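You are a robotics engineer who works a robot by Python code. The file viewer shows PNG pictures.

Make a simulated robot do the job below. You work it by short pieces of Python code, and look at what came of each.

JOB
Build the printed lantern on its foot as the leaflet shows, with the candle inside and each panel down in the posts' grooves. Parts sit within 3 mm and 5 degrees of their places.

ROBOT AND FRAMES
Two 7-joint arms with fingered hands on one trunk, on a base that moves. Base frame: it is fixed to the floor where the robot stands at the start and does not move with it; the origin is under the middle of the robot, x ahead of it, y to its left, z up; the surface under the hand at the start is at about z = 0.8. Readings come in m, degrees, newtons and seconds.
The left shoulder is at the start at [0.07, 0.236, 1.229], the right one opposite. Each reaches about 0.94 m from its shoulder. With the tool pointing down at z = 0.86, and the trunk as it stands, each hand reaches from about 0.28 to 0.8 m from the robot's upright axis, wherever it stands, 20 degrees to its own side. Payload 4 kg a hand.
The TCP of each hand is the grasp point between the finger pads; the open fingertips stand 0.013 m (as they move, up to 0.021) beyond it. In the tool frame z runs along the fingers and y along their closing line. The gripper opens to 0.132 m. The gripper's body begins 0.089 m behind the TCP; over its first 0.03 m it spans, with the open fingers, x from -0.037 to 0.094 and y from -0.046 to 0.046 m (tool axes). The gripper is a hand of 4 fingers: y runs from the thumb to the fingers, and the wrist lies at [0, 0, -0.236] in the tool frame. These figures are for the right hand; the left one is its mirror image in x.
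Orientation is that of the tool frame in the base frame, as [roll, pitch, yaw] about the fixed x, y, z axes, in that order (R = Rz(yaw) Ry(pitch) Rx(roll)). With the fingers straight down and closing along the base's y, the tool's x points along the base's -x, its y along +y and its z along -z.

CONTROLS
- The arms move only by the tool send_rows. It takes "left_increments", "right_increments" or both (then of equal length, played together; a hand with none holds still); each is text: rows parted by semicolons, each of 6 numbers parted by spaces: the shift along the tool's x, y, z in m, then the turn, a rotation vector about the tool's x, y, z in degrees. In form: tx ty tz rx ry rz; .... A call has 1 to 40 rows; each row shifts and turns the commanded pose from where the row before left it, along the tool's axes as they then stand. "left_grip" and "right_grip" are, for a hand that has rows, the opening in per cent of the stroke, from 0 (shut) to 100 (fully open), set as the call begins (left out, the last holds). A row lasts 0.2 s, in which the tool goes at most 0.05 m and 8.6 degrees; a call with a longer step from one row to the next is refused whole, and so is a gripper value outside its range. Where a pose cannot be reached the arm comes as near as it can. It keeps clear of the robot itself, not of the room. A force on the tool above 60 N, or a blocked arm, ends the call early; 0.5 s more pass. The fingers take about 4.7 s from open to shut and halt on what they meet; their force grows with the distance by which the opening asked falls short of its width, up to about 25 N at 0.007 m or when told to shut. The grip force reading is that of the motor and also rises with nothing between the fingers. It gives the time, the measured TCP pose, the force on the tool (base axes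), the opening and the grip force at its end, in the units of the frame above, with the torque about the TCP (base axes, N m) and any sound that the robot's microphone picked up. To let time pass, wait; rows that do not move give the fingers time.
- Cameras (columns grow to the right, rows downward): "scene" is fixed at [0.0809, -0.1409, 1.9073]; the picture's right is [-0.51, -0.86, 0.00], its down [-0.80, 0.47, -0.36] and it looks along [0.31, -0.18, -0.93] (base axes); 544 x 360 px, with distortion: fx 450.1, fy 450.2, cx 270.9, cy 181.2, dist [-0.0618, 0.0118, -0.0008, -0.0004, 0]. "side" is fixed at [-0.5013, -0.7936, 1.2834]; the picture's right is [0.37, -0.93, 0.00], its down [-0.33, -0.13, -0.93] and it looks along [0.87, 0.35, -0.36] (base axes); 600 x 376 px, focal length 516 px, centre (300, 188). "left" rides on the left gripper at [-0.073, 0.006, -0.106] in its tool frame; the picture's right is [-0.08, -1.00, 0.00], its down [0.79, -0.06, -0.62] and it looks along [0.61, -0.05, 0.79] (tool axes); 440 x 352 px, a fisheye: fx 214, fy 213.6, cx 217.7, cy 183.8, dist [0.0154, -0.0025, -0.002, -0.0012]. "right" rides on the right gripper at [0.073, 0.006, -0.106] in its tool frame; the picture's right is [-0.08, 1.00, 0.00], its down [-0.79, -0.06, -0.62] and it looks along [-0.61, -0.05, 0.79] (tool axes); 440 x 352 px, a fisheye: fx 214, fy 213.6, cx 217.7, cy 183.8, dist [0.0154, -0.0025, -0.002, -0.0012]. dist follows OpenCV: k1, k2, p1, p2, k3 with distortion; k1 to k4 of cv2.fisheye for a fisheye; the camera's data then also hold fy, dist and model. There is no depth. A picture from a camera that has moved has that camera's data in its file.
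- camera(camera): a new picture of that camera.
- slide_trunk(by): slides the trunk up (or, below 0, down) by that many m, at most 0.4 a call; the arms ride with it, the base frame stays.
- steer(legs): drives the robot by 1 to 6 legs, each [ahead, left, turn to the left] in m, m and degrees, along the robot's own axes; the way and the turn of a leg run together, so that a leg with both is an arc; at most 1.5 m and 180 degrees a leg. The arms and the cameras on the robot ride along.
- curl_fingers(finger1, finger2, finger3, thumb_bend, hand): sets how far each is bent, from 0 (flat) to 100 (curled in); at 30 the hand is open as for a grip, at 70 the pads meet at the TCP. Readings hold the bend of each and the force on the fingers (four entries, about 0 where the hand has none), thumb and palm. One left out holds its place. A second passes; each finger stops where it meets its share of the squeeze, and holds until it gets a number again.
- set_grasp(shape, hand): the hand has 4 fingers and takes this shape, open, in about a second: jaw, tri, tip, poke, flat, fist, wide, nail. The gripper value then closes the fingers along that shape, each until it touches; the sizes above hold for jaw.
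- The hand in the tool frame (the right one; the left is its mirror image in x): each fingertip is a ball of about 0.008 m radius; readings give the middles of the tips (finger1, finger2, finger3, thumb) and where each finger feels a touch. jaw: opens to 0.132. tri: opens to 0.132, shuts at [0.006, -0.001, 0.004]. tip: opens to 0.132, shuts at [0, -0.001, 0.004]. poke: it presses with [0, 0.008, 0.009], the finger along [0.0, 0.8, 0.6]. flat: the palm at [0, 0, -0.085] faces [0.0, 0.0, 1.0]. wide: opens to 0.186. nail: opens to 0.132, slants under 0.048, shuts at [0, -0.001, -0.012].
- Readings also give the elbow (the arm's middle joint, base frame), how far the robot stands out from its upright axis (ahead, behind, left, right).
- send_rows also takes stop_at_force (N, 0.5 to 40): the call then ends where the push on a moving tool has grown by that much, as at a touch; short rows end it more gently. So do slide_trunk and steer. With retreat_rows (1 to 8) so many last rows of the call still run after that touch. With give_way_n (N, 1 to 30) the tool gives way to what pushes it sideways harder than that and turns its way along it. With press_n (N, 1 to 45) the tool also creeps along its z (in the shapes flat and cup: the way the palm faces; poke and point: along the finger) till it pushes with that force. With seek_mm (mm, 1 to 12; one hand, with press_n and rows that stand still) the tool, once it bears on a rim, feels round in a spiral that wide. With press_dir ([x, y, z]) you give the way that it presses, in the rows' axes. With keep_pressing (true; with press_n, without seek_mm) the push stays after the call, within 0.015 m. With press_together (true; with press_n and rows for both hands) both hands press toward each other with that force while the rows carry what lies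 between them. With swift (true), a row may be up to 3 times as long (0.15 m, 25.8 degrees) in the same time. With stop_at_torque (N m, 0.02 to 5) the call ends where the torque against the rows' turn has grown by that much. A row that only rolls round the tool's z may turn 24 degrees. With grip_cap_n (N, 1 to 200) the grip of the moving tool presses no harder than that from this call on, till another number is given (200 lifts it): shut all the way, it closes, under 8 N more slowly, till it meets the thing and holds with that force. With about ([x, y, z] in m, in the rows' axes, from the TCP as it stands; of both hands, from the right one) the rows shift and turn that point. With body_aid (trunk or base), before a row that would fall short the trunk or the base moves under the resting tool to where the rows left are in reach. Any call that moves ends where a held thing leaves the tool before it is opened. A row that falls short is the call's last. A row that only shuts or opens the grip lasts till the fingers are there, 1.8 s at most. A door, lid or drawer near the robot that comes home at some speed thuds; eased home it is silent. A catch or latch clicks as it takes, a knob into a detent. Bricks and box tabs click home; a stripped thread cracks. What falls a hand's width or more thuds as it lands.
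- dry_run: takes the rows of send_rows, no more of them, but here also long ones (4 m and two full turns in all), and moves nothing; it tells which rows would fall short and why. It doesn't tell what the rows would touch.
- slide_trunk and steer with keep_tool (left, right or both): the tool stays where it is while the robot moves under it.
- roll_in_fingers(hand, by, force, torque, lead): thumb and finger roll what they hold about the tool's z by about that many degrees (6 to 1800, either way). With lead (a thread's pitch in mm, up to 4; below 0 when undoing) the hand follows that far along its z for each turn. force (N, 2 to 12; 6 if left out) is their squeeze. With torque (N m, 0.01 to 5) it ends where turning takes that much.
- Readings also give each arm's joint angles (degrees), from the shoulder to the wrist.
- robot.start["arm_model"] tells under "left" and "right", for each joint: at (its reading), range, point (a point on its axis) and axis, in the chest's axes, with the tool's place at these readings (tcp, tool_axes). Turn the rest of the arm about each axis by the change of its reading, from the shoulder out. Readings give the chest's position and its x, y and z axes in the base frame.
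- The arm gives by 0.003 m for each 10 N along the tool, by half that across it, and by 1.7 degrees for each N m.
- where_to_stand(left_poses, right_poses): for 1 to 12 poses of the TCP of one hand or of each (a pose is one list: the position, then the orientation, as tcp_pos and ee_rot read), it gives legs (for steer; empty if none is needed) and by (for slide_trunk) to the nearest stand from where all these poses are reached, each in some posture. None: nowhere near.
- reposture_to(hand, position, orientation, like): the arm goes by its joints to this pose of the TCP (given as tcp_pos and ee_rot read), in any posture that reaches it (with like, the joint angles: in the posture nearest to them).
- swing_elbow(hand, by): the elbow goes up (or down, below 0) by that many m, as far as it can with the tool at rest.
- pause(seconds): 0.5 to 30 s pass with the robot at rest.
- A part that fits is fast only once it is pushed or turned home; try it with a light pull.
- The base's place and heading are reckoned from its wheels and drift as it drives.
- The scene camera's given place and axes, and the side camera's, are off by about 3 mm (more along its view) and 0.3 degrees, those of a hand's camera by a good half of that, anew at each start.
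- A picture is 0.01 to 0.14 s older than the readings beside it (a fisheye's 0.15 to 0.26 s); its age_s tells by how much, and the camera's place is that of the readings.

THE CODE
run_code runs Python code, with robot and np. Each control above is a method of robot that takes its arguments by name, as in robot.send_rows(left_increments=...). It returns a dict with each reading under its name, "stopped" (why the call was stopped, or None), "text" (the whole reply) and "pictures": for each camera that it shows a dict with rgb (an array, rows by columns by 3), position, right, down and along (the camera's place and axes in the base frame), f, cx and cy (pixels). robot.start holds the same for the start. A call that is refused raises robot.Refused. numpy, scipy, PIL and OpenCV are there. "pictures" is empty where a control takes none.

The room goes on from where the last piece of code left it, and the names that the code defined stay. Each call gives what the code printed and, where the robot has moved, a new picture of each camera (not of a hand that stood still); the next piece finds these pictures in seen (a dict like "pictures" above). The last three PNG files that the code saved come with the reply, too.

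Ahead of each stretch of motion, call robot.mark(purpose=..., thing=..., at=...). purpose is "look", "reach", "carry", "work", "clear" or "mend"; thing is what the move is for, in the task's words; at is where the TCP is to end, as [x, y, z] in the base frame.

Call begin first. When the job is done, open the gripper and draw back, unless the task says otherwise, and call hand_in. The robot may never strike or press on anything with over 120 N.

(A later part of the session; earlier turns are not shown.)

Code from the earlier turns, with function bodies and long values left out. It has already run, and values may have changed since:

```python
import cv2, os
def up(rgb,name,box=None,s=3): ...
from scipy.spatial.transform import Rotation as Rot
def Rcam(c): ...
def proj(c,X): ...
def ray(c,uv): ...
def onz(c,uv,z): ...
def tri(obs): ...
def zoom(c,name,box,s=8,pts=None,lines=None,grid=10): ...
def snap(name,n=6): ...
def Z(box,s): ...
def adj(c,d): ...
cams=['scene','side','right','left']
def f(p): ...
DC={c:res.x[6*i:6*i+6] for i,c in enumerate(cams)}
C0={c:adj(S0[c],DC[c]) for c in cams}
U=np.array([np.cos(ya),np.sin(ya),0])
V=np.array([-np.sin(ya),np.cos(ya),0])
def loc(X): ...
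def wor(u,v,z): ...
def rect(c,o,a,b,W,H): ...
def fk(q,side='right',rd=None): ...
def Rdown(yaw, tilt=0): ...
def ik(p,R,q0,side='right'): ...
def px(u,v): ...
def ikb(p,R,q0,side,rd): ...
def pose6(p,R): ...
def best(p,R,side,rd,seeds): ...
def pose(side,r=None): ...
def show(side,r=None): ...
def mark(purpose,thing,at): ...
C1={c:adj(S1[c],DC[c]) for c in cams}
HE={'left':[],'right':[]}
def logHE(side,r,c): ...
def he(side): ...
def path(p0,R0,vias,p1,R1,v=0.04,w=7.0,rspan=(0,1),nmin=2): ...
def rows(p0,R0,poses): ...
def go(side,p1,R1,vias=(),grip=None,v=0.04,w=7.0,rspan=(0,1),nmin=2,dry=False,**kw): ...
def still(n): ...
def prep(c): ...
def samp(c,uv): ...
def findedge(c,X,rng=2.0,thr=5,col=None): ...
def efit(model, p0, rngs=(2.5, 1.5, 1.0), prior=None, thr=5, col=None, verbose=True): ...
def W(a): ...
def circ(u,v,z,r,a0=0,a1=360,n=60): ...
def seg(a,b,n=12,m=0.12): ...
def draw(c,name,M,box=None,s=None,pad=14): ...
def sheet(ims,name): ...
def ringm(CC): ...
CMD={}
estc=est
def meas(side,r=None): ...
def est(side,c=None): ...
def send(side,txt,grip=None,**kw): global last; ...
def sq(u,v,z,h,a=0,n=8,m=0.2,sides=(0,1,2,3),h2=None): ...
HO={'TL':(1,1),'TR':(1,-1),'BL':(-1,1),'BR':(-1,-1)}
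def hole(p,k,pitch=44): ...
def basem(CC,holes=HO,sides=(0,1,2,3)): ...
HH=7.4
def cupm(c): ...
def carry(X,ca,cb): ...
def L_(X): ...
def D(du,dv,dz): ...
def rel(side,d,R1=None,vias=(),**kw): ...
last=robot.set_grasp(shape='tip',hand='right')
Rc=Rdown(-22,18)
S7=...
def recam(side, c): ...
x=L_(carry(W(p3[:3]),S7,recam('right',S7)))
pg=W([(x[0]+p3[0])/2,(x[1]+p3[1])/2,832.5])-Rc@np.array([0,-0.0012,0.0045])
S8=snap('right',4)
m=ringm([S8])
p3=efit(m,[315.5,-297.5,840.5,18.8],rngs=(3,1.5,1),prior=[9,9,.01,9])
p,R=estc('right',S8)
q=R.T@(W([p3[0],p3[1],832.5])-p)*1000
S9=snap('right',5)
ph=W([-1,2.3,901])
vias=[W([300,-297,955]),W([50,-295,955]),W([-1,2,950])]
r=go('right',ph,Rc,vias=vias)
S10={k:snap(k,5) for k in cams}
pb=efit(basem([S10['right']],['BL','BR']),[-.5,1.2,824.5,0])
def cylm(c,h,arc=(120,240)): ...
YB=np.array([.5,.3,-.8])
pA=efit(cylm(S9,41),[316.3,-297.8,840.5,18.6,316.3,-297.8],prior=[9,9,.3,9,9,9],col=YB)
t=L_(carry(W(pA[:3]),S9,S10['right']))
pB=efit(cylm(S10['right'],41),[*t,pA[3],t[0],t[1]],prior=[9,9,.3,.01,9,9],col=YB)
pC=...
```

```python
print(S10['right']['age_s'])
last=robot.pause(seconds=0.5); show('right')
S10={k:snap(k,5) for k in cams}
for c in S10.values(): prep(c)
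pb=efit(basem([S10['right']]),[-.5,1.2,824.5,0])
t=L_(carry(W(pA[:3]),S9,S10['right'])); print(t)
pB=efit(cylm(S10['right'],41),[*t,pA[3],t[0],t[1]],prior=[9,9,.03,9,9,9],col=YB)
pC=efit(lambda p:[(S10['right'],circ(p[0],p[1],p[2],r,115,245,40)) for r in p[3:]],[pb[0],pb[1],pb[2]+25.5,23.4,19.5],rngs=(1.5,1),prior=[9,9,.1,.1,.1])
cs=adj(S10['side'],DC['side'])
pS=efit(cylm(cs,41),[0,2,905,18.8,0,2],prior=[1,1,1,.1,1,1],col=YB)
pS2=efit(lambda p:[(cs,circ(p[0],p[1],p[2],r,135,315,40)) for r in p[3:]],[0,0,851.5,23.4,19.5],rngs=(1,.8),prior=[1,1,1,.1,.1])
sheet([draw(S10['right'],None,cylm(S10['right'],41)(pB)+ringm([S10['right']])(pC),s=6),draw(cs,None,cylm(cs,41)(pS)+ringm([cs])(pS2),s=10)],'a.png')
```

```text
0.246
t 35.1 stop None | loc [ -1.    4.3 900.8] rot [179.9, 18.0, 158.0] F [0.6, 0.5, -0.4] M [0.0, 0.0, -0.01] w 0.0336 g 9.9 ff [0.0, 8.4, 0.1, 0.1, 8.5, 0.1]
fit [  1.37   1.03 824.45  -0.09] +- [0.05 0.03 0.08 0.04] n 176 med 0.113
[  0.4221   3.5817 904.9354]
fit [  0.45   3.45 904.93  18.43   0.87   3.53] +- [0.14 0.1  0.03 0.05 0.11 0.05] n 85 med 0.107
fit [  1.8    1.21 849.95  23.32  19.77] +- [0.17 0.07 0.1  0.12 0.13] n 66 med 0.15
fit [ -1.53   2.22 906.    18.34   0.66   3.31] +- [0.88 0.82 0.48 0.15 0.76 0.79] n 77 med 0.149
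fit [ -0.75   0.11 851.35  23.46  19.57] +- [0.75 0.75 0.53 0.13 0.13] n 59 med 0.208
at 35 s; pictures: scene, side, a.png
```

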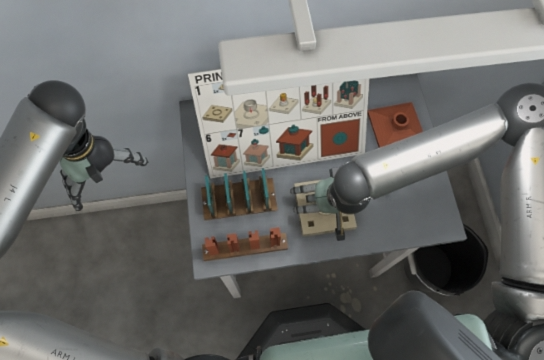

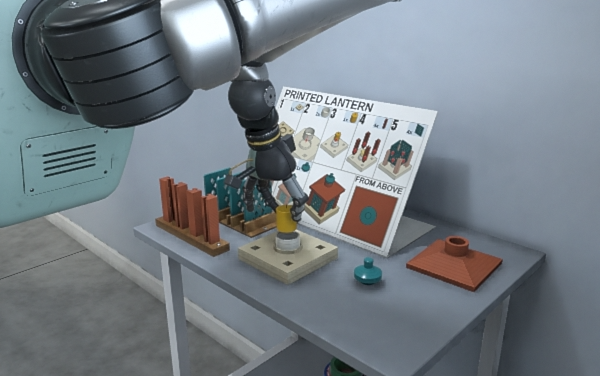

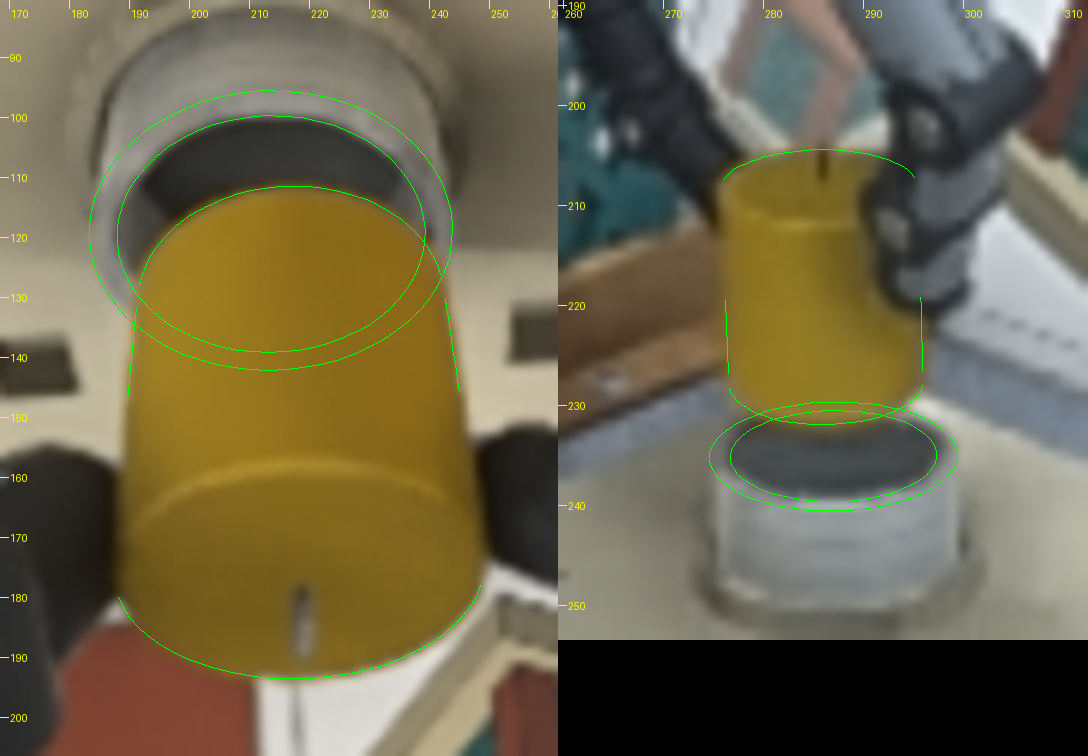

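```python
def go(side,p1,R1,vias=(),grip=None,v=0.04,w=7.0,rspan=(0,1),nmin=2,dry=False,settle=0,**kw):
    p0,R0=est(side); txt=rows(p0,R0,path(p0,R0,vias,p1,R1 if R1 is not None else R0,v,w,rspan,nmin))
    if dry: r=robot.dry_run(**{side+'_increments':txt}); print(txt.count(';')+1,'rows:',r['text'].split('\n')[0]); return 'every row is in reach' in r['text']
    if settle: txt+='; '+still(settle)
    return send(side,txt,grip,**kw)
def snapall(which=cams,n=5):
    S={k:snap(k,n) for k in which}
    for k in S:
        prep(S[k])
        if k in('scene','side'): S[k]=adj(S[k],DC[k])
    return S
mark('carry','candle',CMD['right'][0]+D(.3,-2.3,-36))
r=rel('right',(0.3,-2.3,-10),v=0.006,settle=1)
S=snapall(['right','side'])
pb=efit(basem([S['right']]),[1,1.2,824.5,0])
t=L_(carry(W(pA[:3]),S9,S['right'])); print(t)
pB=efit(cylm(S['right'],41),[*t,pA[3],t[0],t[1]],prior=[9,9,.03,9,9,9],col=YB)
pS=efit(cylm(S['side'],41),[0,0,895,18.8,0,0],prior=[1,1,1,.1,1,1],col=YB)
print('hand off',pB[4:]-pb[:2],'side lat',(pS[4:]-pS2[:2])@[.695,-.719],(pS[:2]-pS2[:2])@[.695,-.719])
```

```text
t 35.8 stop None | loc [  0.    2.3 891.2] rot [179.9, 18.2, 158.0] F [0.0, 0.4, -0.4] M [-0.01, 0.0, 0.04] w 0.0336 g 9.6 ff [0.1, 8.5, 0.1, 0.1, 8.5, 0.0]
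   cmd [ -0.8   0.4 890.8] meas [ -0.5   1.5 891.7] [179.91  18.15 157.98]
fit [  0.79   0.2  824.37  -0.08] +- [0.05 0.03 0.08 0.04] n 170 med 0.129
[  0.7867   1.2049 896.5725]
fit [  0.76   1.25 896.57  18.46   1.26   1.21] +- [0.14 0.11 0.03 0.06 0.11 0.06] n 86 med 0.106
fit [ -0.56  -0.06 896.36  18.48   1.26   0.87] +- [0.76 0.74 0.45 0.15 0.72 0.72] n 78 med 0.101
hand off [0.4688 1.0154] side lat 0.8506794310311692 0.25523253657291745
at 36 s; pictures: scene, right, side
```

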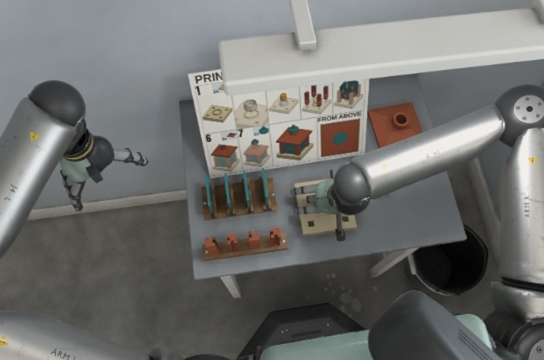

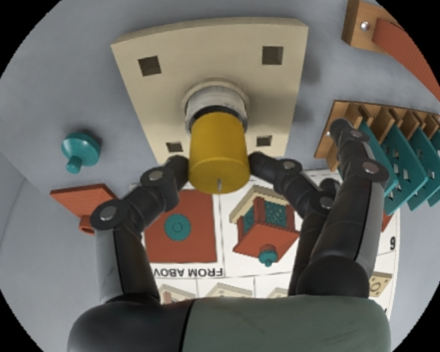

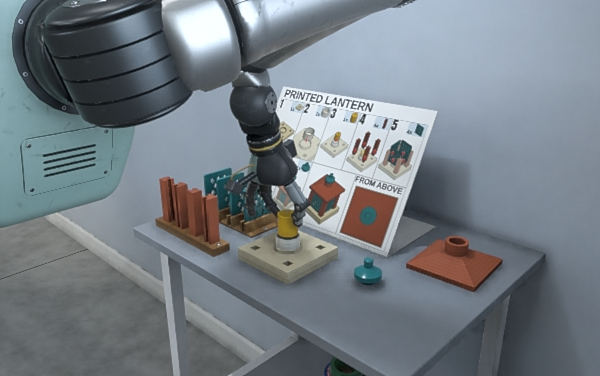

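```python
r=rel('right',(-0.7,-0.8,-29),vias=[(-0.7,-0.8,-1),(-0.7,-0.8,-4)],v=0.005,stop_at_force=3)
print(r['right_fingertips'],r.get('right_touch'))
S=snapall(['right','side'],3)
sheet([zoom(S['right'],None,(140,80,300,230),5),zoom(S['side'],None,(240,190,340,280),8)],'a.png')
```

```text
t 37.9 stop stopped in row 8 (right hand): the force on the tool changed by as much as was asked; the commanded pose now lies on the row's line, as far along as the tool got | loc [ -1.5   0.7 866.5] rot [179.8, 18.1, 158.0] F [0.3, 0.8, 1.0] M [-0.03, -0.02, 0.01] w 0.0338 g 10.1 ff [0.0, 9.4, 0.1, 0.0, 9.4, 0.0]
   cmd [ -1.4   0.  862.1] meas [ -2.1   1.4 866.3] [179.88  18.09 158.02]
[[0.0232, 0.0774, 0.0031], [0.0007, 0.0231, 0.0043], [-0.0233, 0.0785, 0.0031], [-0.0004, -0.0259, 0.003]] [None, [0.0006, 0.0183, 0.0049], None, [0.0, -0.0186, 0.0043]]
at 38 s; pictures: scene, right, side, a.png
```

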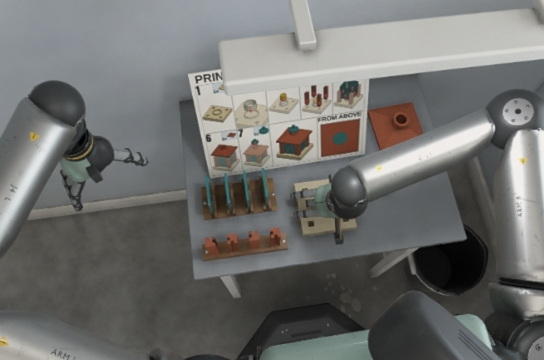

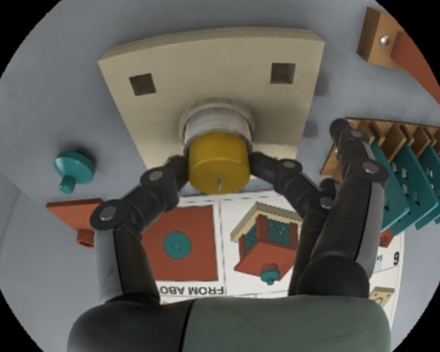

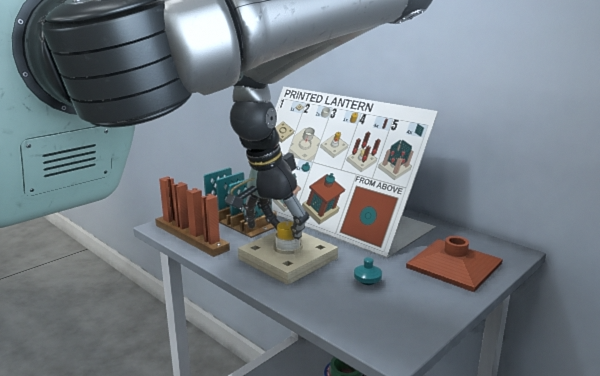

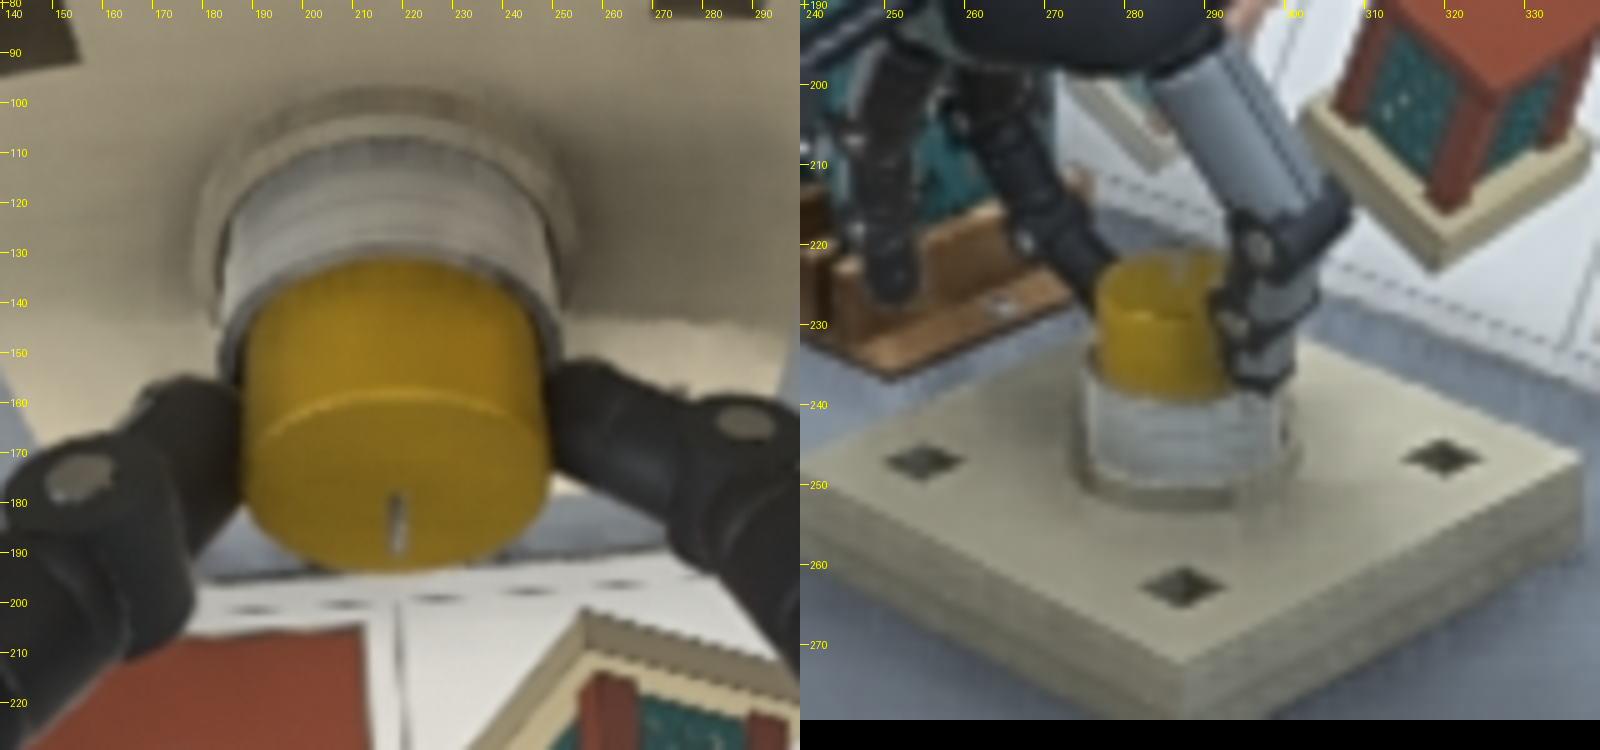

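```python
pp=W([60,-210,915]); Rp=Rdown(76,15); vias=[W([0,0,945]),W([50,-170,940])]
assert go('right',pp,Rp,vias=vias,rspan=(0.13,1),dry=True)
mark('clear','candle',pp)
last=robot.set_grasp(shape='jaw',hand='right')
r=go('right',pp,Rp,vias=vias,rspan=(0.13,1),w=8.3,settle=1)
print(r['right_joint angles'],loc(np.array(r['right_elbow'])))
S11=snapall()
pbR=efit(basem([S11['right']],['BL','BR','TR']),[0,1,824.5,0],rngs=(3,2,1))
draw(S11['right'],'a.png',basem([S11['right']])(pbR),pad=50)
```

```text
18 rows: every row is in reach
t 42.6 stop None | loc [  58.4 -211.4  914.2] rot [180.0, 15.1, -104.2] F [0.7, -0.2, 0.0] M [0.02, 0.01, 0.0] w 0.1318 g 0.1 ff [0.0, 0.0, 0.1, 0.0, 0.1, 0.1]
   cmd [  60. -210.  915.] meas [  58.8 -211.4  914.1] [ 179.97   15.05 -104.18]
[113.5, 52.2, -125.4, 103.2, -60.3, 21.2, -46.6] [-0.1652 -0.4433  1.3043]
fit [ -3.96  -3.8  823.79   0.61] +- [0.1  0.35 0.2  0.1 ] n 160 med 0.146
at 43 s; pictures: scene, right, side, a.png
```

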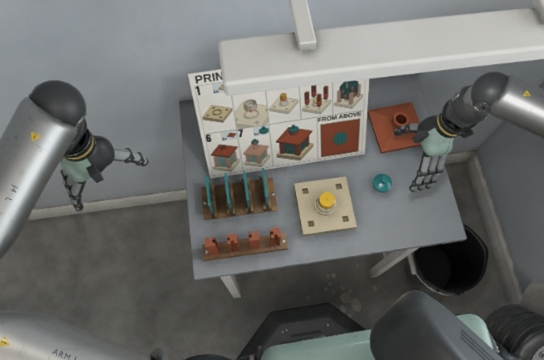

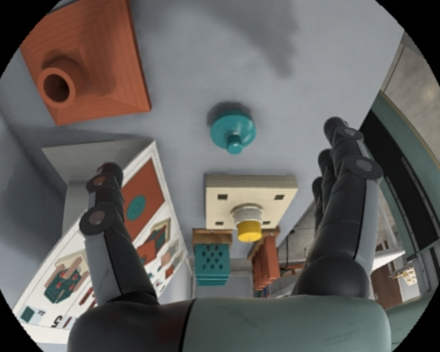

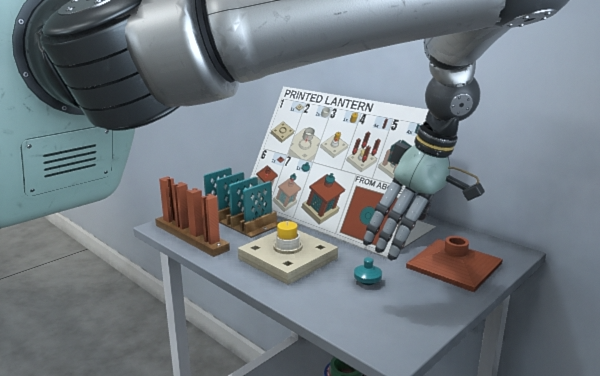

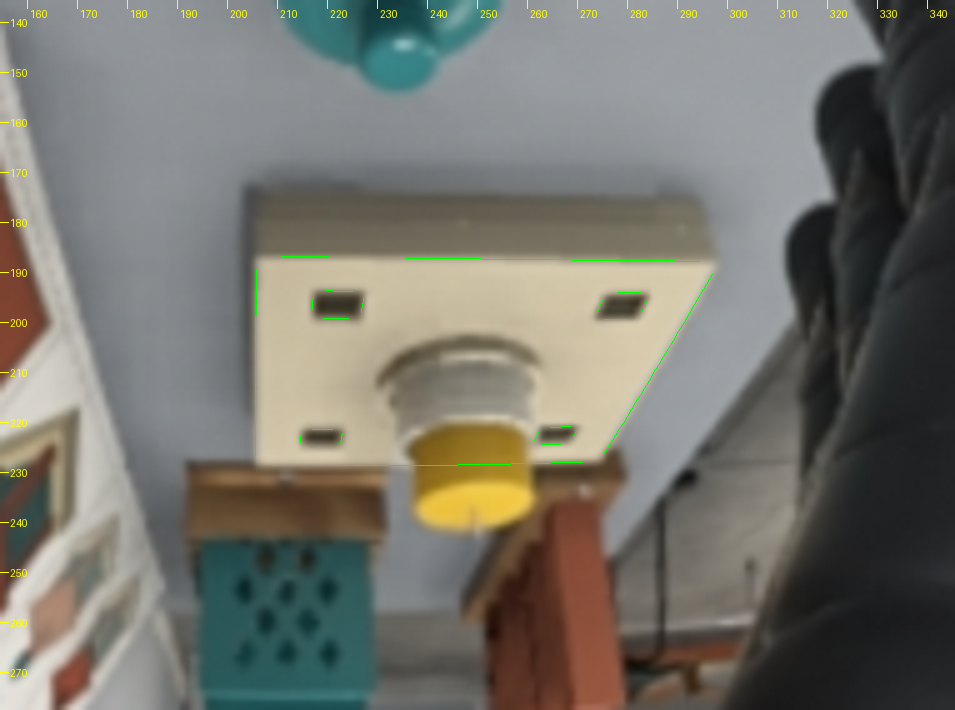

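```python
CMD['left']=meas('left')
RL=Rdown(68); ph=W([-74.5,141,950]); vias=[W([-70,160,1040])]
assert go('left',ph,RL,vias=vias,dry=True)
mark('reach','first post',W([-74.5,141,888]))
last=robot.set_grasp(shape='tip',hand='left')
r=go('left',ph,RL,vias=vias,grip=38,settle=2)
print(r['left_joint angles'],loc(np.array(r['left_elbow'])),r['left_fingertips'])
S12=snapall()
zoom(S12['left'],'a.png',(100,20,340,290),5)
```

```text
12 rows: every row is in reach
t 47.1 stop None | loc [-76.5 141.2 949.6] rot [179.8, 0.0, -112.2] F [0.2, -0.3, -1.1] M [-0.01, -0.02, -0.02] w 0.0506 g 0.1 ff [0.0, 0.1, 0.1, 0.0, 0.0, 0.0]
   cmd [-74.5 141.  950. ] meas [-76.3 141.8 949.6] [ 179.81    0.01 -112.18]
[119.1, 24.1, -114.9, 130.2, -63.7, 12.5, 12.9] [-0.0973  0.4051  1.3785] [[-0.0228, 0.1026, -0.0136], [0.0, 0.0332, 0.0045], [0.0232, 0.1027, -0.0126], [0.0003, -0.0351, 0.0027]]
at 47 s; pictures: scene, left, side, a.png
```

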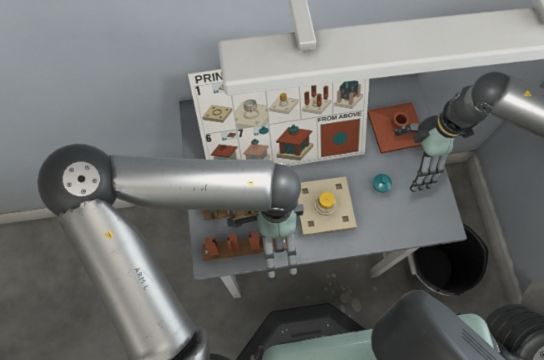

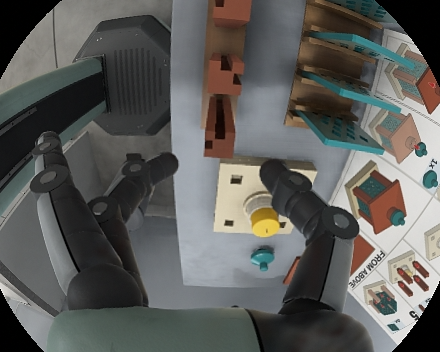

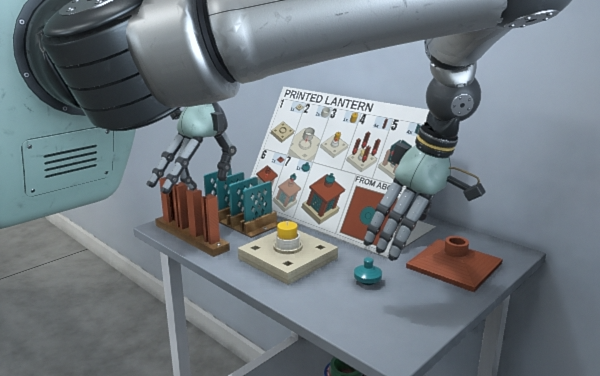

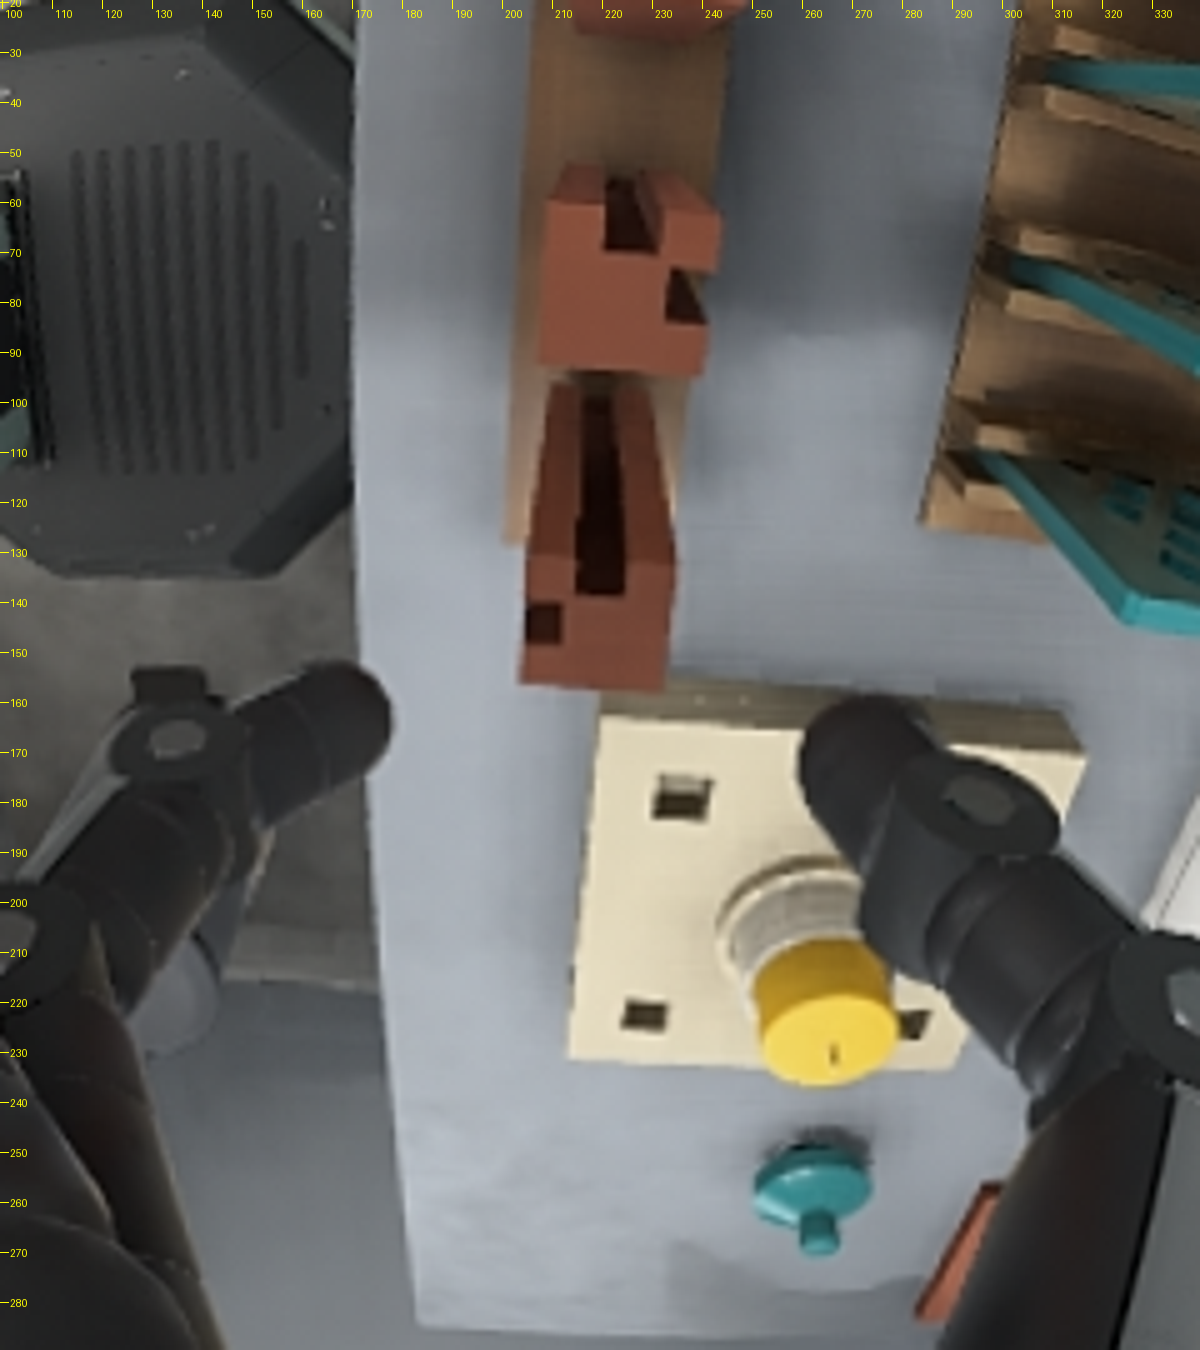

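```python
def fmask(c):
    A=c['rgbf']; mx=A.max(-1); mn=A.min(-1)
    m=((mx<88)&(mx-mn<0.22*mx+3)).astype(np.uint8)
    m=cv2.morphologyEx(m,cv2.MORPH_OPEN,np.ones((4,4),np.uint8)); c['mask']=cv2.dilate(m,np.ones((5,5),np.uint8))>0; return c
PD=[11.,3.75,6.,96.]   # half width, half groove, groove depth, height
def postgeo(d=None):
    a,g,e,H=PD if d is None else d
    poly=[(a,-a),(a,-g),(a-e,-g),(a-e,g),(a,g),(a,a),(g,a),(g,a-e),(-g,a-e),(-g,a),(-a,a),(-a,-a)]
    E=[]
    for i,(x,y) in enumerate(poly):
        x2,y2=poly[(i+1)%12]; n=10 if i>=10 else 3; m=0.12 if i>=10 else 0.3
        E.append(seg((x,y,0),(x2,y2,0),n,m))
        if i in(0,4,5,9,10,11): E.append(seg((x,y,-H),(x2,y2,-H),n,m))
        if i in(0,1,4,5,6,9,10,11): E.append(seg((x,y,0),(x,y,-H),20,0.05))
    B=[((-a,-a,-H),(a-e,a-e,0)),((-a,-a,-H),(a,-g,0)),((-a,-a,-H),(-g,a,0)),((g,g,-H),(a,a,0))]
    return E,B
def Rl(p): return Rot.from_euler('zyx',[p[3],p[5],p[4]],degrees=True).as_matrix()   # yaw, lean about u, lean about v
def place(X,p): return X@Rl(p).T+np.asarray(p[:3])
def hidden(Xl,cl,bodies):
    h=np.zeros(len(Xl),bool)
    for B,p in bodies:
        R=Rl(p); x=(Xl-p[:3])@R; d=(cl-p[:3])@R-x; d=np.where(np.abs(d)<1e-9,1e-9,d)
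        for lo,hi in B:
            t1=(np.array(lo)+0.05-x)/d; t2=(np.array(hi)-0.05-x)/d
            h|=np.maximum(np.minimum(t1,t2).max(1),0)<np.minimum(np.maximum(t1,t2).min(1),1)
    return h
CANDLE=([((-19,-19,-45),(19,19,0)),((-24,-24,-45),(24,24,-19))],np.array([0,0,870.,0,0,0]))
def bodym(CC,geo,p0,others=()):
    p0=np.array(p0,float); E,B=geo(p0[6:] if len(p0)>6 else None); sel=[]
    for c in CC:
        cl=L_(c['position'])
        for i,X in enumerate(E):
            ok=np.where(~hidden(place(X,p0),cl,[(B,p0[:6])]+list(others)))[0]
            if len(ok)>=2: sel.append((c,i,ok))
    def m(p):
        E_=geo(p[6:])[0] if len(p)>6 else E; R=Rl(p)
        return [(c,W(E_[i][ok]@R.T+p[:3])) for c,i,ok in sel]
    return m
c=fmask(S12['left'])
pb=efit(basem([c],['BL','BR']),[0,0,825,0],rngs=(3,2,1))
p0=[-74.5,141,913,90,0,0]+PD; m4=bodym([c],postgeo,p0); p4=efit(m4,p0,rngs=(2.5,1.5,1),prior=[9,9,.5,9,9,9,9,9,9,.5])
p0=[-74.5,191,913,0,0,0]+PD; m3=bodym([c],postgeo,p0); p3_=efit(m3,p0,rngs=(2.5,1.5,1),prior=[9,9,.5,9,9,9,9,9,9,.5])
draw(c,'a.png',m4(p4)+m3(p3_))
# world: static cameras
PW={}
for k,(v,yw) in {1:(289,-90),2:(239,90),3:(190,0),4:(140,90)}.items(): PW[k]=np.array([-74.5,v,913,yw,0,0.])
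for k in PW:
    m=bodym([C1['side'],C1['scene'],fmask(C0['left']),C0['right']],postgeo,PW[k],[(postgeo()[1],PW[j]) for j in PW if j!=k]); PW[k]=efit(m,PW[k],rngs=(1.2,.8))
```

```text
fit [ -2.77   1.77 826.6   -0.23] +- [0.11 0.32 0.36 0.1 ] n 106 med 0.21
fit [-75.9  140.85 913.12  92.24   0.31   0.94  11.02   3.52   6.    96.19] +- [0.08 0.29 0.53 0.5  0.23 0.11 0.07 0.07 0.14 0.57] n 120 med 0.181
fit [-76.88 190.98 912.92  -0.24   0.3   -0.21  11.13   3.73   4.69  95.87] +- [0.07 0.1  0.51 0.27 0.16 0.1  0.06 0.05 0.17 0.53] n 126 med 0.201
fit [-74.51 288.87 913.61 -90.56   0.12   0.15] +- [0.09 0.1  0.1  0.34 0.13 0.11] n 510 med 0.223
fit [-74.61 239.23 913.63  88.78   0.25  -0.08] +- [0.09 0.1  0.1  0.33 0.14 0.1 ] n 427 med 0.176
fit [-74.55 189.5  913.61  -0.21   0.18  -0.14] +- [0.09 0.1  0.1  0.32 0.13 0.1 ] n 425 med 0.167
fit [-74.52 139.98 913.45  89.8    0.21  -0.1 ] +- [0.09 0.09 0.1  0.31 0.1  0.09] n 445 med 0.156
at 47 s; pictures: a.png
```

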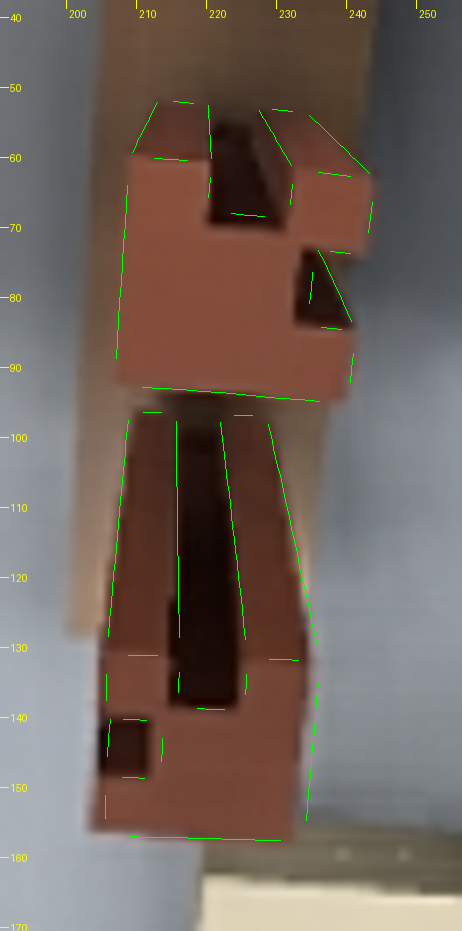

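```python
import itertools
def score(M):
    t=0
    for c,X in M:
        uv=proj(c,X); g=np.gradient(uv,axis=0); g/=np.linalg.norm(g,axis=1)[:,None]+1e-12; n=np.c_[g[:,1],-g[:,0]]
        G=np.linalg.norm(samp(c,uv+0.8*n)-samp(c,uv-0.8*n),axis=-1)
        if 'mask' in c:
            H,Wd=c['mask'].shape; ij=np.clip(np.round(uv).astype(int),0,[Wd-1,H-1]); G=np.where(c['mask'][ij[:,1],ij[:,0]],8,G)
        t+=np.sqrt(np.minimum(G,80)).sum()
    return t
def coarse(model,p0,dims=(0,1),r=3,step=0.75):
    p0=np.array(p0,float); best=(-1,None)
    for d in itertools.product(np.arange(-r,r+1e-6,step),repeat=len(dims)):
        p=p0.copy(); p[list(dims)]+=d; s=score(model(p))
        if s>best[0]: best=(s,p)
    return best[1]
c.pop('mask')
p0=[-77,141,913,90,0,0]+PD; m4=bodym([c],postgeo,p0); p4=efit(m4,coarse(m4,p0),rngs=(1.5,1),prior=[9,9,.2,9,9,9,9,9,9,.5])
p0=[-77,191,913,0,0,0]+PD; m3=bodym([c],postgeo,p0); p3_=efit(m3,coarse(m3,p0),rngs=(1.5,1),prior=[9,9,.2,9,9,9,9,9,9,.5])
pt,Rt=estc('left',c); print(L_(pt),he('left')[0],len(HE['left']))
tips=np.array(last['left_fingertips'])@Rt.T+pt
def ballo(c,X,r):
    d=X-c['position']; d/=np.linalg.norm(d); a=np.cross(d,[0,0,1.]); a/=np.linalg.norm(a); b=np.cross(d,a); t=np.linspace(0,2*np.pi,40)[:,None]
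    return X+r*(a*np.cos(t)+b*np.sin(t))
draw(c,'a.png',m4(p4)+m3(p3_)+[(c,ballo(c,tips[1],.008)),(c,ballo(c,tips[3],.0095))])
```

```text
fit [-77.05 140.67 913.01  90.29   0.25   0.15  11.08   3.57   5.88  96.06] +- [0.06 0.12 0.2  0.36 0.18 0.08 0.04 0.05 0.12 0.5 ] n 146 med 0.149
fit [-76.94 191.   912.99  -0.43   0.36  -0.27  11.11   3.72   5.94  95.89] +- [0.05 0.06 0.2  0.24 0.13 0.08 0.04 0.04 0.11 0.52] n 152 med 0.158
[-76.1262 142.3884 949.5489] [-0.0727  0.0073 -0.1059] 3
at 47 s; pictures: a.png
```

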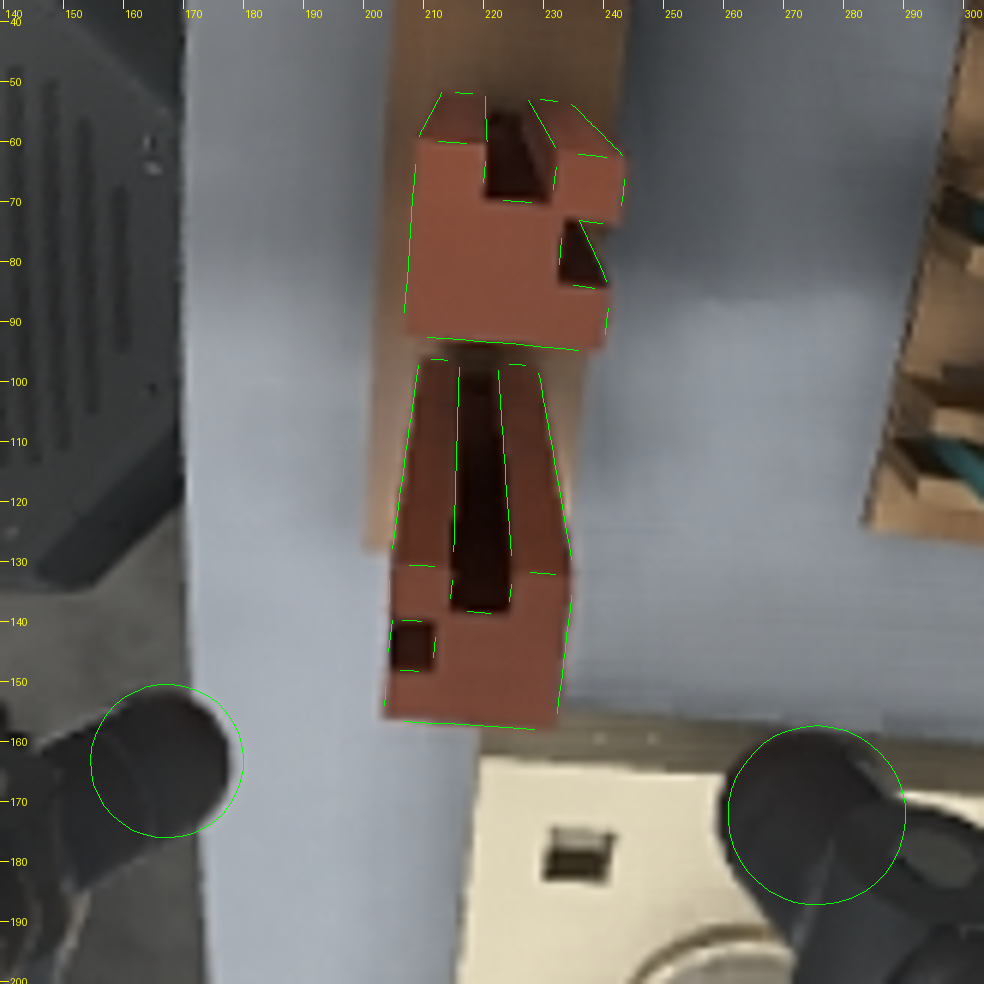

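```python
PD=[11.05,3.65,5.95,96.]
mark('reach','first post',CMD['left'][0]+D(-1.3,-1.7,-62))
r=rel('left',(-1.3,-1.7,-62),grip=27,v=0.016,settle=1)
def fitbody(CC,geo,p0,others=(),r=2.25,prior=None,rngs=(1.5,1)):
    m=bodym(CC,geo,p0,others); p=coarse(m,p0,r=r) if r else np.array(p0,float)
    p=efit(m,p,rngs=rngs,prior=prior); return p,m
def intool(side,c,X): pt,Rt=estc(side,c); return Rt.T@(W(X)-pt)*1000
S=snapall(['left']); c=S['left']
p,m=fitbody([c],postgeo,[-77,140.7,913,90,0,0],prior=[9,9,.5,9,9,9])
print('post at pinch height in tool',intool('left',c,place(np.array([0,0,-30.]),p)),r['left_fingertips'])
draw(c,'a.png',m(p),pad=50)
```

```text
t 48.7 stop None | loc [-77.8 138.9 887.9] rot [179.8, 0.0, -112.2] F [0.1, 0.0, 0.0] M [0.05, 0.0, -0.04] w 0.0341 g 0.1 ff [0.0, 0.0, 0.0, 0.0, 0.1, 0.1]
   cmd [-76.4 139.6 887.9] meas [-77.6 139.6 888. ] [ 179.79   -0.01 -112.18]
fit [-76.54 140.42 913.78  89.69   0.16   0.26] +- [0.05 0.19 0.22 0.29 0.3  0.09] n 105 med 0.177
post at pinch height in tool [-0.1862 -0.7889  4.4097] [[-0.0231, 0.1035, -0.0117], [0.0003, 0.0252, 0.0048], [0.0235, 0.1033, -0.0118], [0.0004, -0.0268, 0.0038]]
at 49 s; pictures: scene, left, side, a.png
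```

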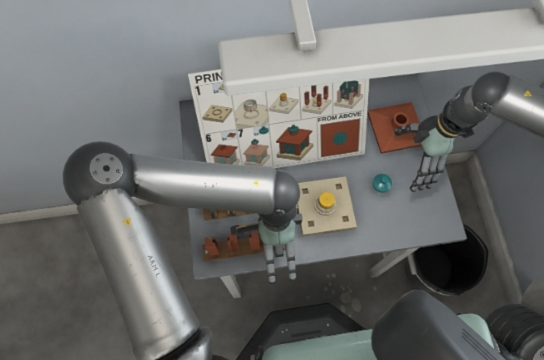

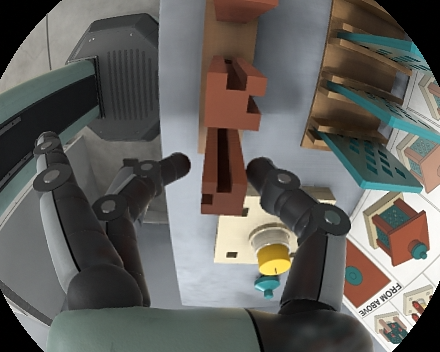

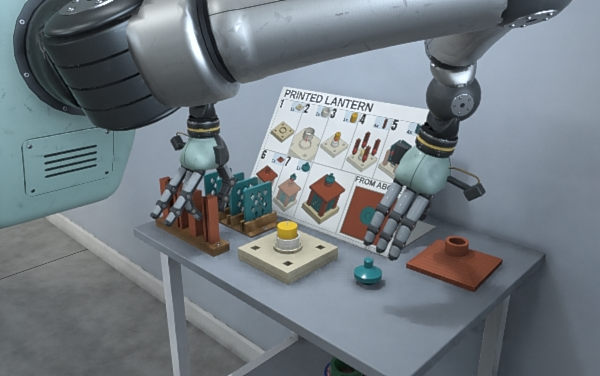

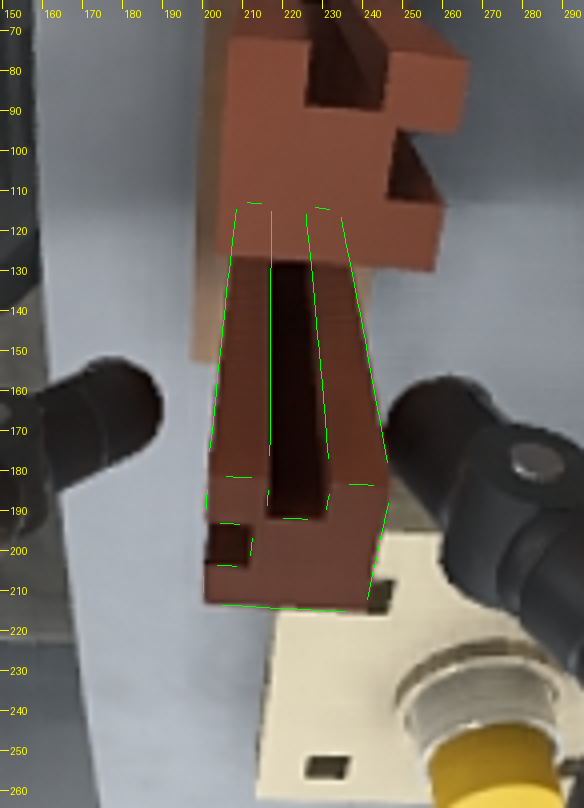

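```python
r=send('left',still(1),grip=0,grip_cap_n=18); print(r['left_fingertips'],r.get('left_touch'),r.get('left_mean force'))
S=snapall(['left']); c=S['left']
p,m=fitbody([c],postgeo,[-77,140.7,913,90,0,0],others=[(postgeo()[1],np.array([-77,191,913,0,0,0.]))],prior=[9,9,.5,9,9,9])
print('post in tool',intool('left',c,place(np.array([0,0,-30.]),p)),intool('left',c,place(np.array([0,0,-108.]),p)))
draw(c,'a.png',m(p),pad=50)
```

```text
t 50.4 stop None | loc [-77.9 139.  887.8] rot [179.8, 0.0, -112.2] F [0.0, -0.2, 0.0] M [0.0, 0.01, 0.05] w 0.0178 g 18.4 ff [0.0, 17.2, 0.1, 0.0, 15.8, 0.1]
   cmd [-76.8 139.6 887.9] meas [-77.7 139.6 887.9] [ 179.79   -0.01 -112.18]
[[-0.0232, 0.0909, -0.0028], [-0.0007, 0.0145, 0.004], [0.0235, 0.0915, -0.0028], [0.0004, -0.0185, 0.0037]] [None, [-0.0005, 0.0113, 0.0035], None, [-0.0002, -0.0103, 0.003]] [-0.18, -0.07, 0.18]
fit [-79.26 139.95 914.81  90.7   -0.04  -1.39] +- [0.04 0.18 0.2  0.26 0.27 0.08] n 112 med 0.165
post in tool [0.195  0.9764 3.2303] [ 0.2307 -1.2062 81.1998]
at 50 s; pictures: scene, left, side, a.png
```

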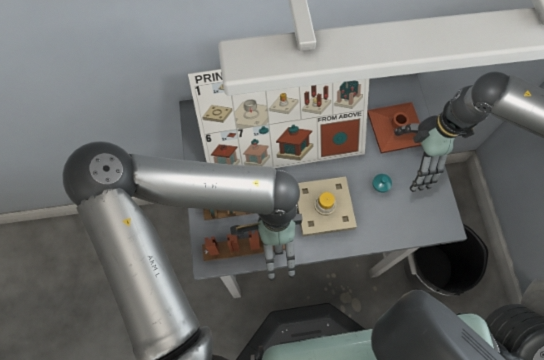

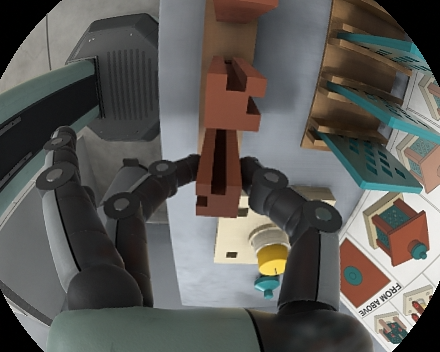

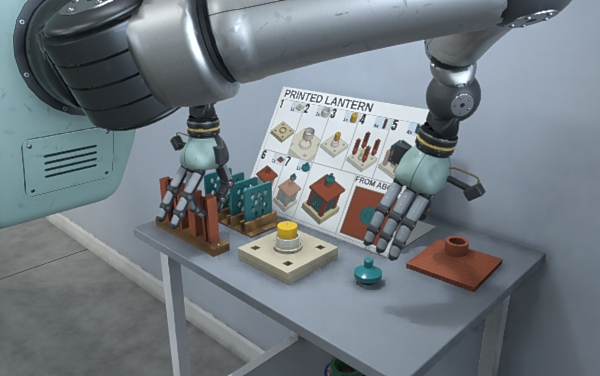

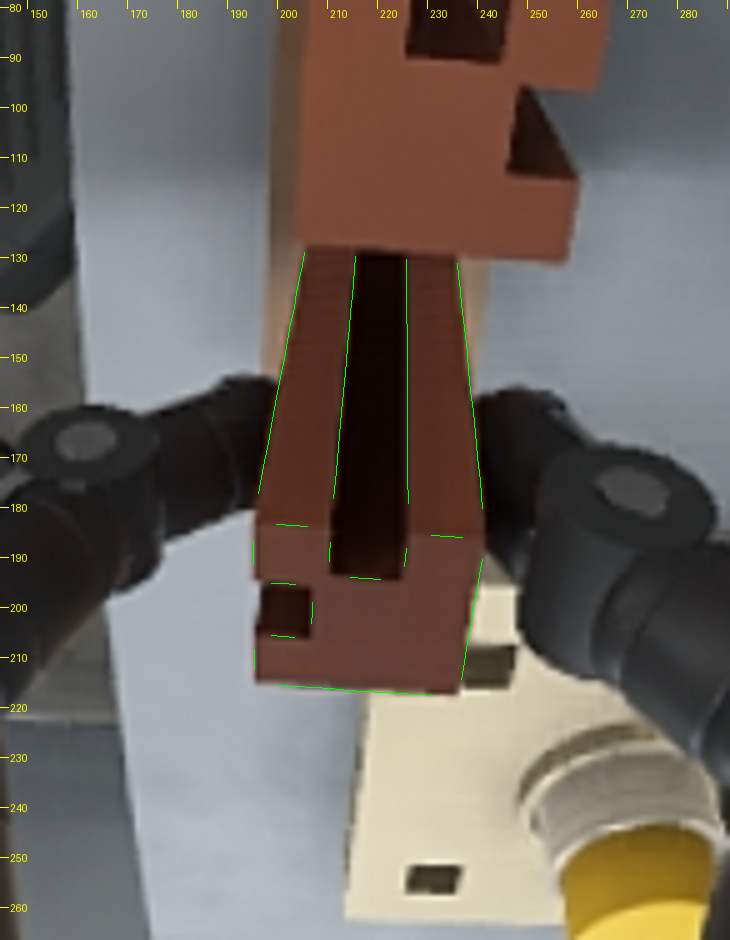

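```python
p0=L_(CMD['left'][0])
ph=W([41.5,45.5,922]); Rh=Rdown(158); vias=[W([p0[0]+.5,p0[1],915]),W([p0[0]+1,p0[1],950]),W([41.5,45.5,955])]
assert go('left',ph,Rh,vias=vias,rspan=(0.15,0.95),w=8.4,dry=True)
mark('carry','first post',W([41.5,45.5,897]))
r=go('left',ph,Rh,vias=vias,rspan=(0.15,0.95),w=8.4,settle=2)
print(r['left_fingertips'],r['left_joint angles'])
S13=snapall()
sheet([zoom(S13['left'],None,(140,20,360,230),4),zoom(S13['side'],None,(255,150,330,260),8),zoom(S13['right'],None,(185,180,275,300),7)],'a.png')
```

```text
16 rows: every row is in reach
t 54.2 stop None | loc [ 41.1  45.9 922.7] rot [-179.9, -0.3, -22.1] F [-0.8, -0.4, -0.6] M [-0.01, 0.01, -0.01] w 0.0178 g 18.8 ff [0.0, 17.2, 0.1, 0.1, 15.8, 0.1]
   cmd [ 41.5  45.5 922. ] meas [ 40.8  46.5 922.8] [-179.89   -0.28  -22.1 ]
[[-0.0226, 0.0786, 0.0047], [-0.0007, 0.0145, 0.004], [0.0237, 0.078, 0.0042], [0.0004, -0.0185, 0.0037]] [107.0, 7.8, -110.6, 95.5, -70.3, 14.5, 87.0]
at 54 s; pictures: scene, left, side
```

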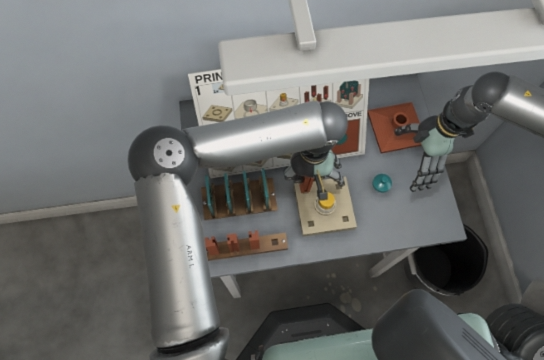

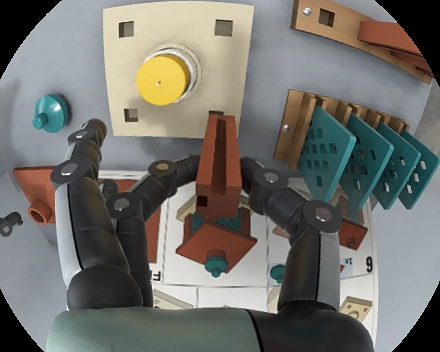

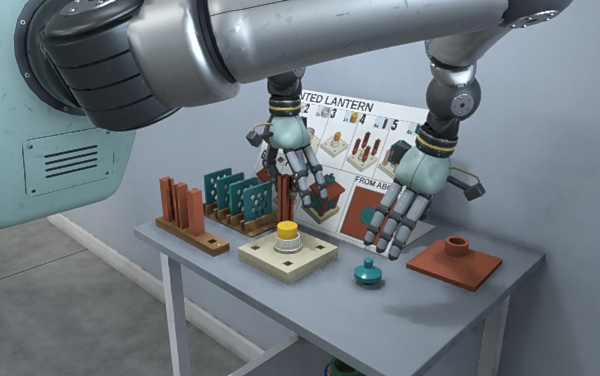

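```python
PB=np.array([0.14,0.05,825.7,-0.16])
def register(c,holes=HO,others=(),init=(0,0,0,0),tilt=0.3,r=0,extra=()):
    # finds the foot in this picture and returns the camera in the fixed cameras' frame
    def geo(_=None):
        E=[L_(X) for X in sq(0,0,0,68.05,0,24,0.05)]
        for k in holes: E+=[L_(X) for X in sq(*(np.array(HO[k])*44),0,HH,0,6,0.25)]
        return E,[]
    p0=np.r_[PB+init,0,0]
    m=bodym([c],geo,p0,[CANDLE]+list(others))
    p=coarse(m,p0,r=r) if r else p0
    p=efit(m,p,rngs=(2.5,1.5,1),prior=[9,9,2,2,tilt,tilt])
    A=np.array([U,V,[0,0,1]]).T; Rw=A@Rl(np.r_[PB,0,0])@Rl(p).T@A.T
    c2=dict(c); c2['position']=W(PB[:3])+Rw@(c['position']-W(p[:3]))
    for k in('right','down','along'): c2[k]=Rw@c[k]
    c2['reg']=p; return c2
PBX=postgeo()[1]
g0=np.array([44,44,948,180,0,0.])
cl=register(S13['left'],others=[(PBX,g0)],init=(-2,1,0,0))
cr=register(S13['right'],others=[(PBX,g0)],init=(-3,-3,-1,0))
cs=S13['side']
p1,m1=fitbody([cl],postgeo,g0+[0,-1,0,0,1.4,0],r=3)
p2,m2=fitbody([cl,cr,cs],postgeo,p1,others=[CANDLE],r=0)
for p in(p1,p2): print('tip off',place(np.array([0,0,-108.]),p)-hole(PB,'TL'))
sheet([draw(cl,None,m2(p2),s=7),draw(cs,None,m2(p2),s=9),draw(cr,None,m2(p2),s=8)],'a.png')
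zoom(cl,'b.png',(90,0,440,160),4)
```

```text
fit [ -1.54   0.19 826.32  -0.15  -0.17   0.  ] +- [0.06 0.06 0.14 0.04 0.17 0.13] n 165 med 0.112
fit [  0.75   0.41 825.36   0.09   0.02   0.11] +- [0.1  0.42 0.23 0.11 0.09 0.11] n 180 med 0.143
fit [ 42.02  45.05 949.43 180.93   1.93   0.32] +- [0.2  0.04 0.22 0.26 0.06 0.12] n 130 med 0.192
fit [ 42.16  45.08 949.04 180.98   1.94   0.43] +- [0.08 0.04 0.09 0.22 0.05 0.07] n 434 med 0.236
tip off [-2.8356  4.7601 15.7933]
tip off [-2.9022  4.8131 15.4089]
at 54 s; pictures: a.png, b.png
```

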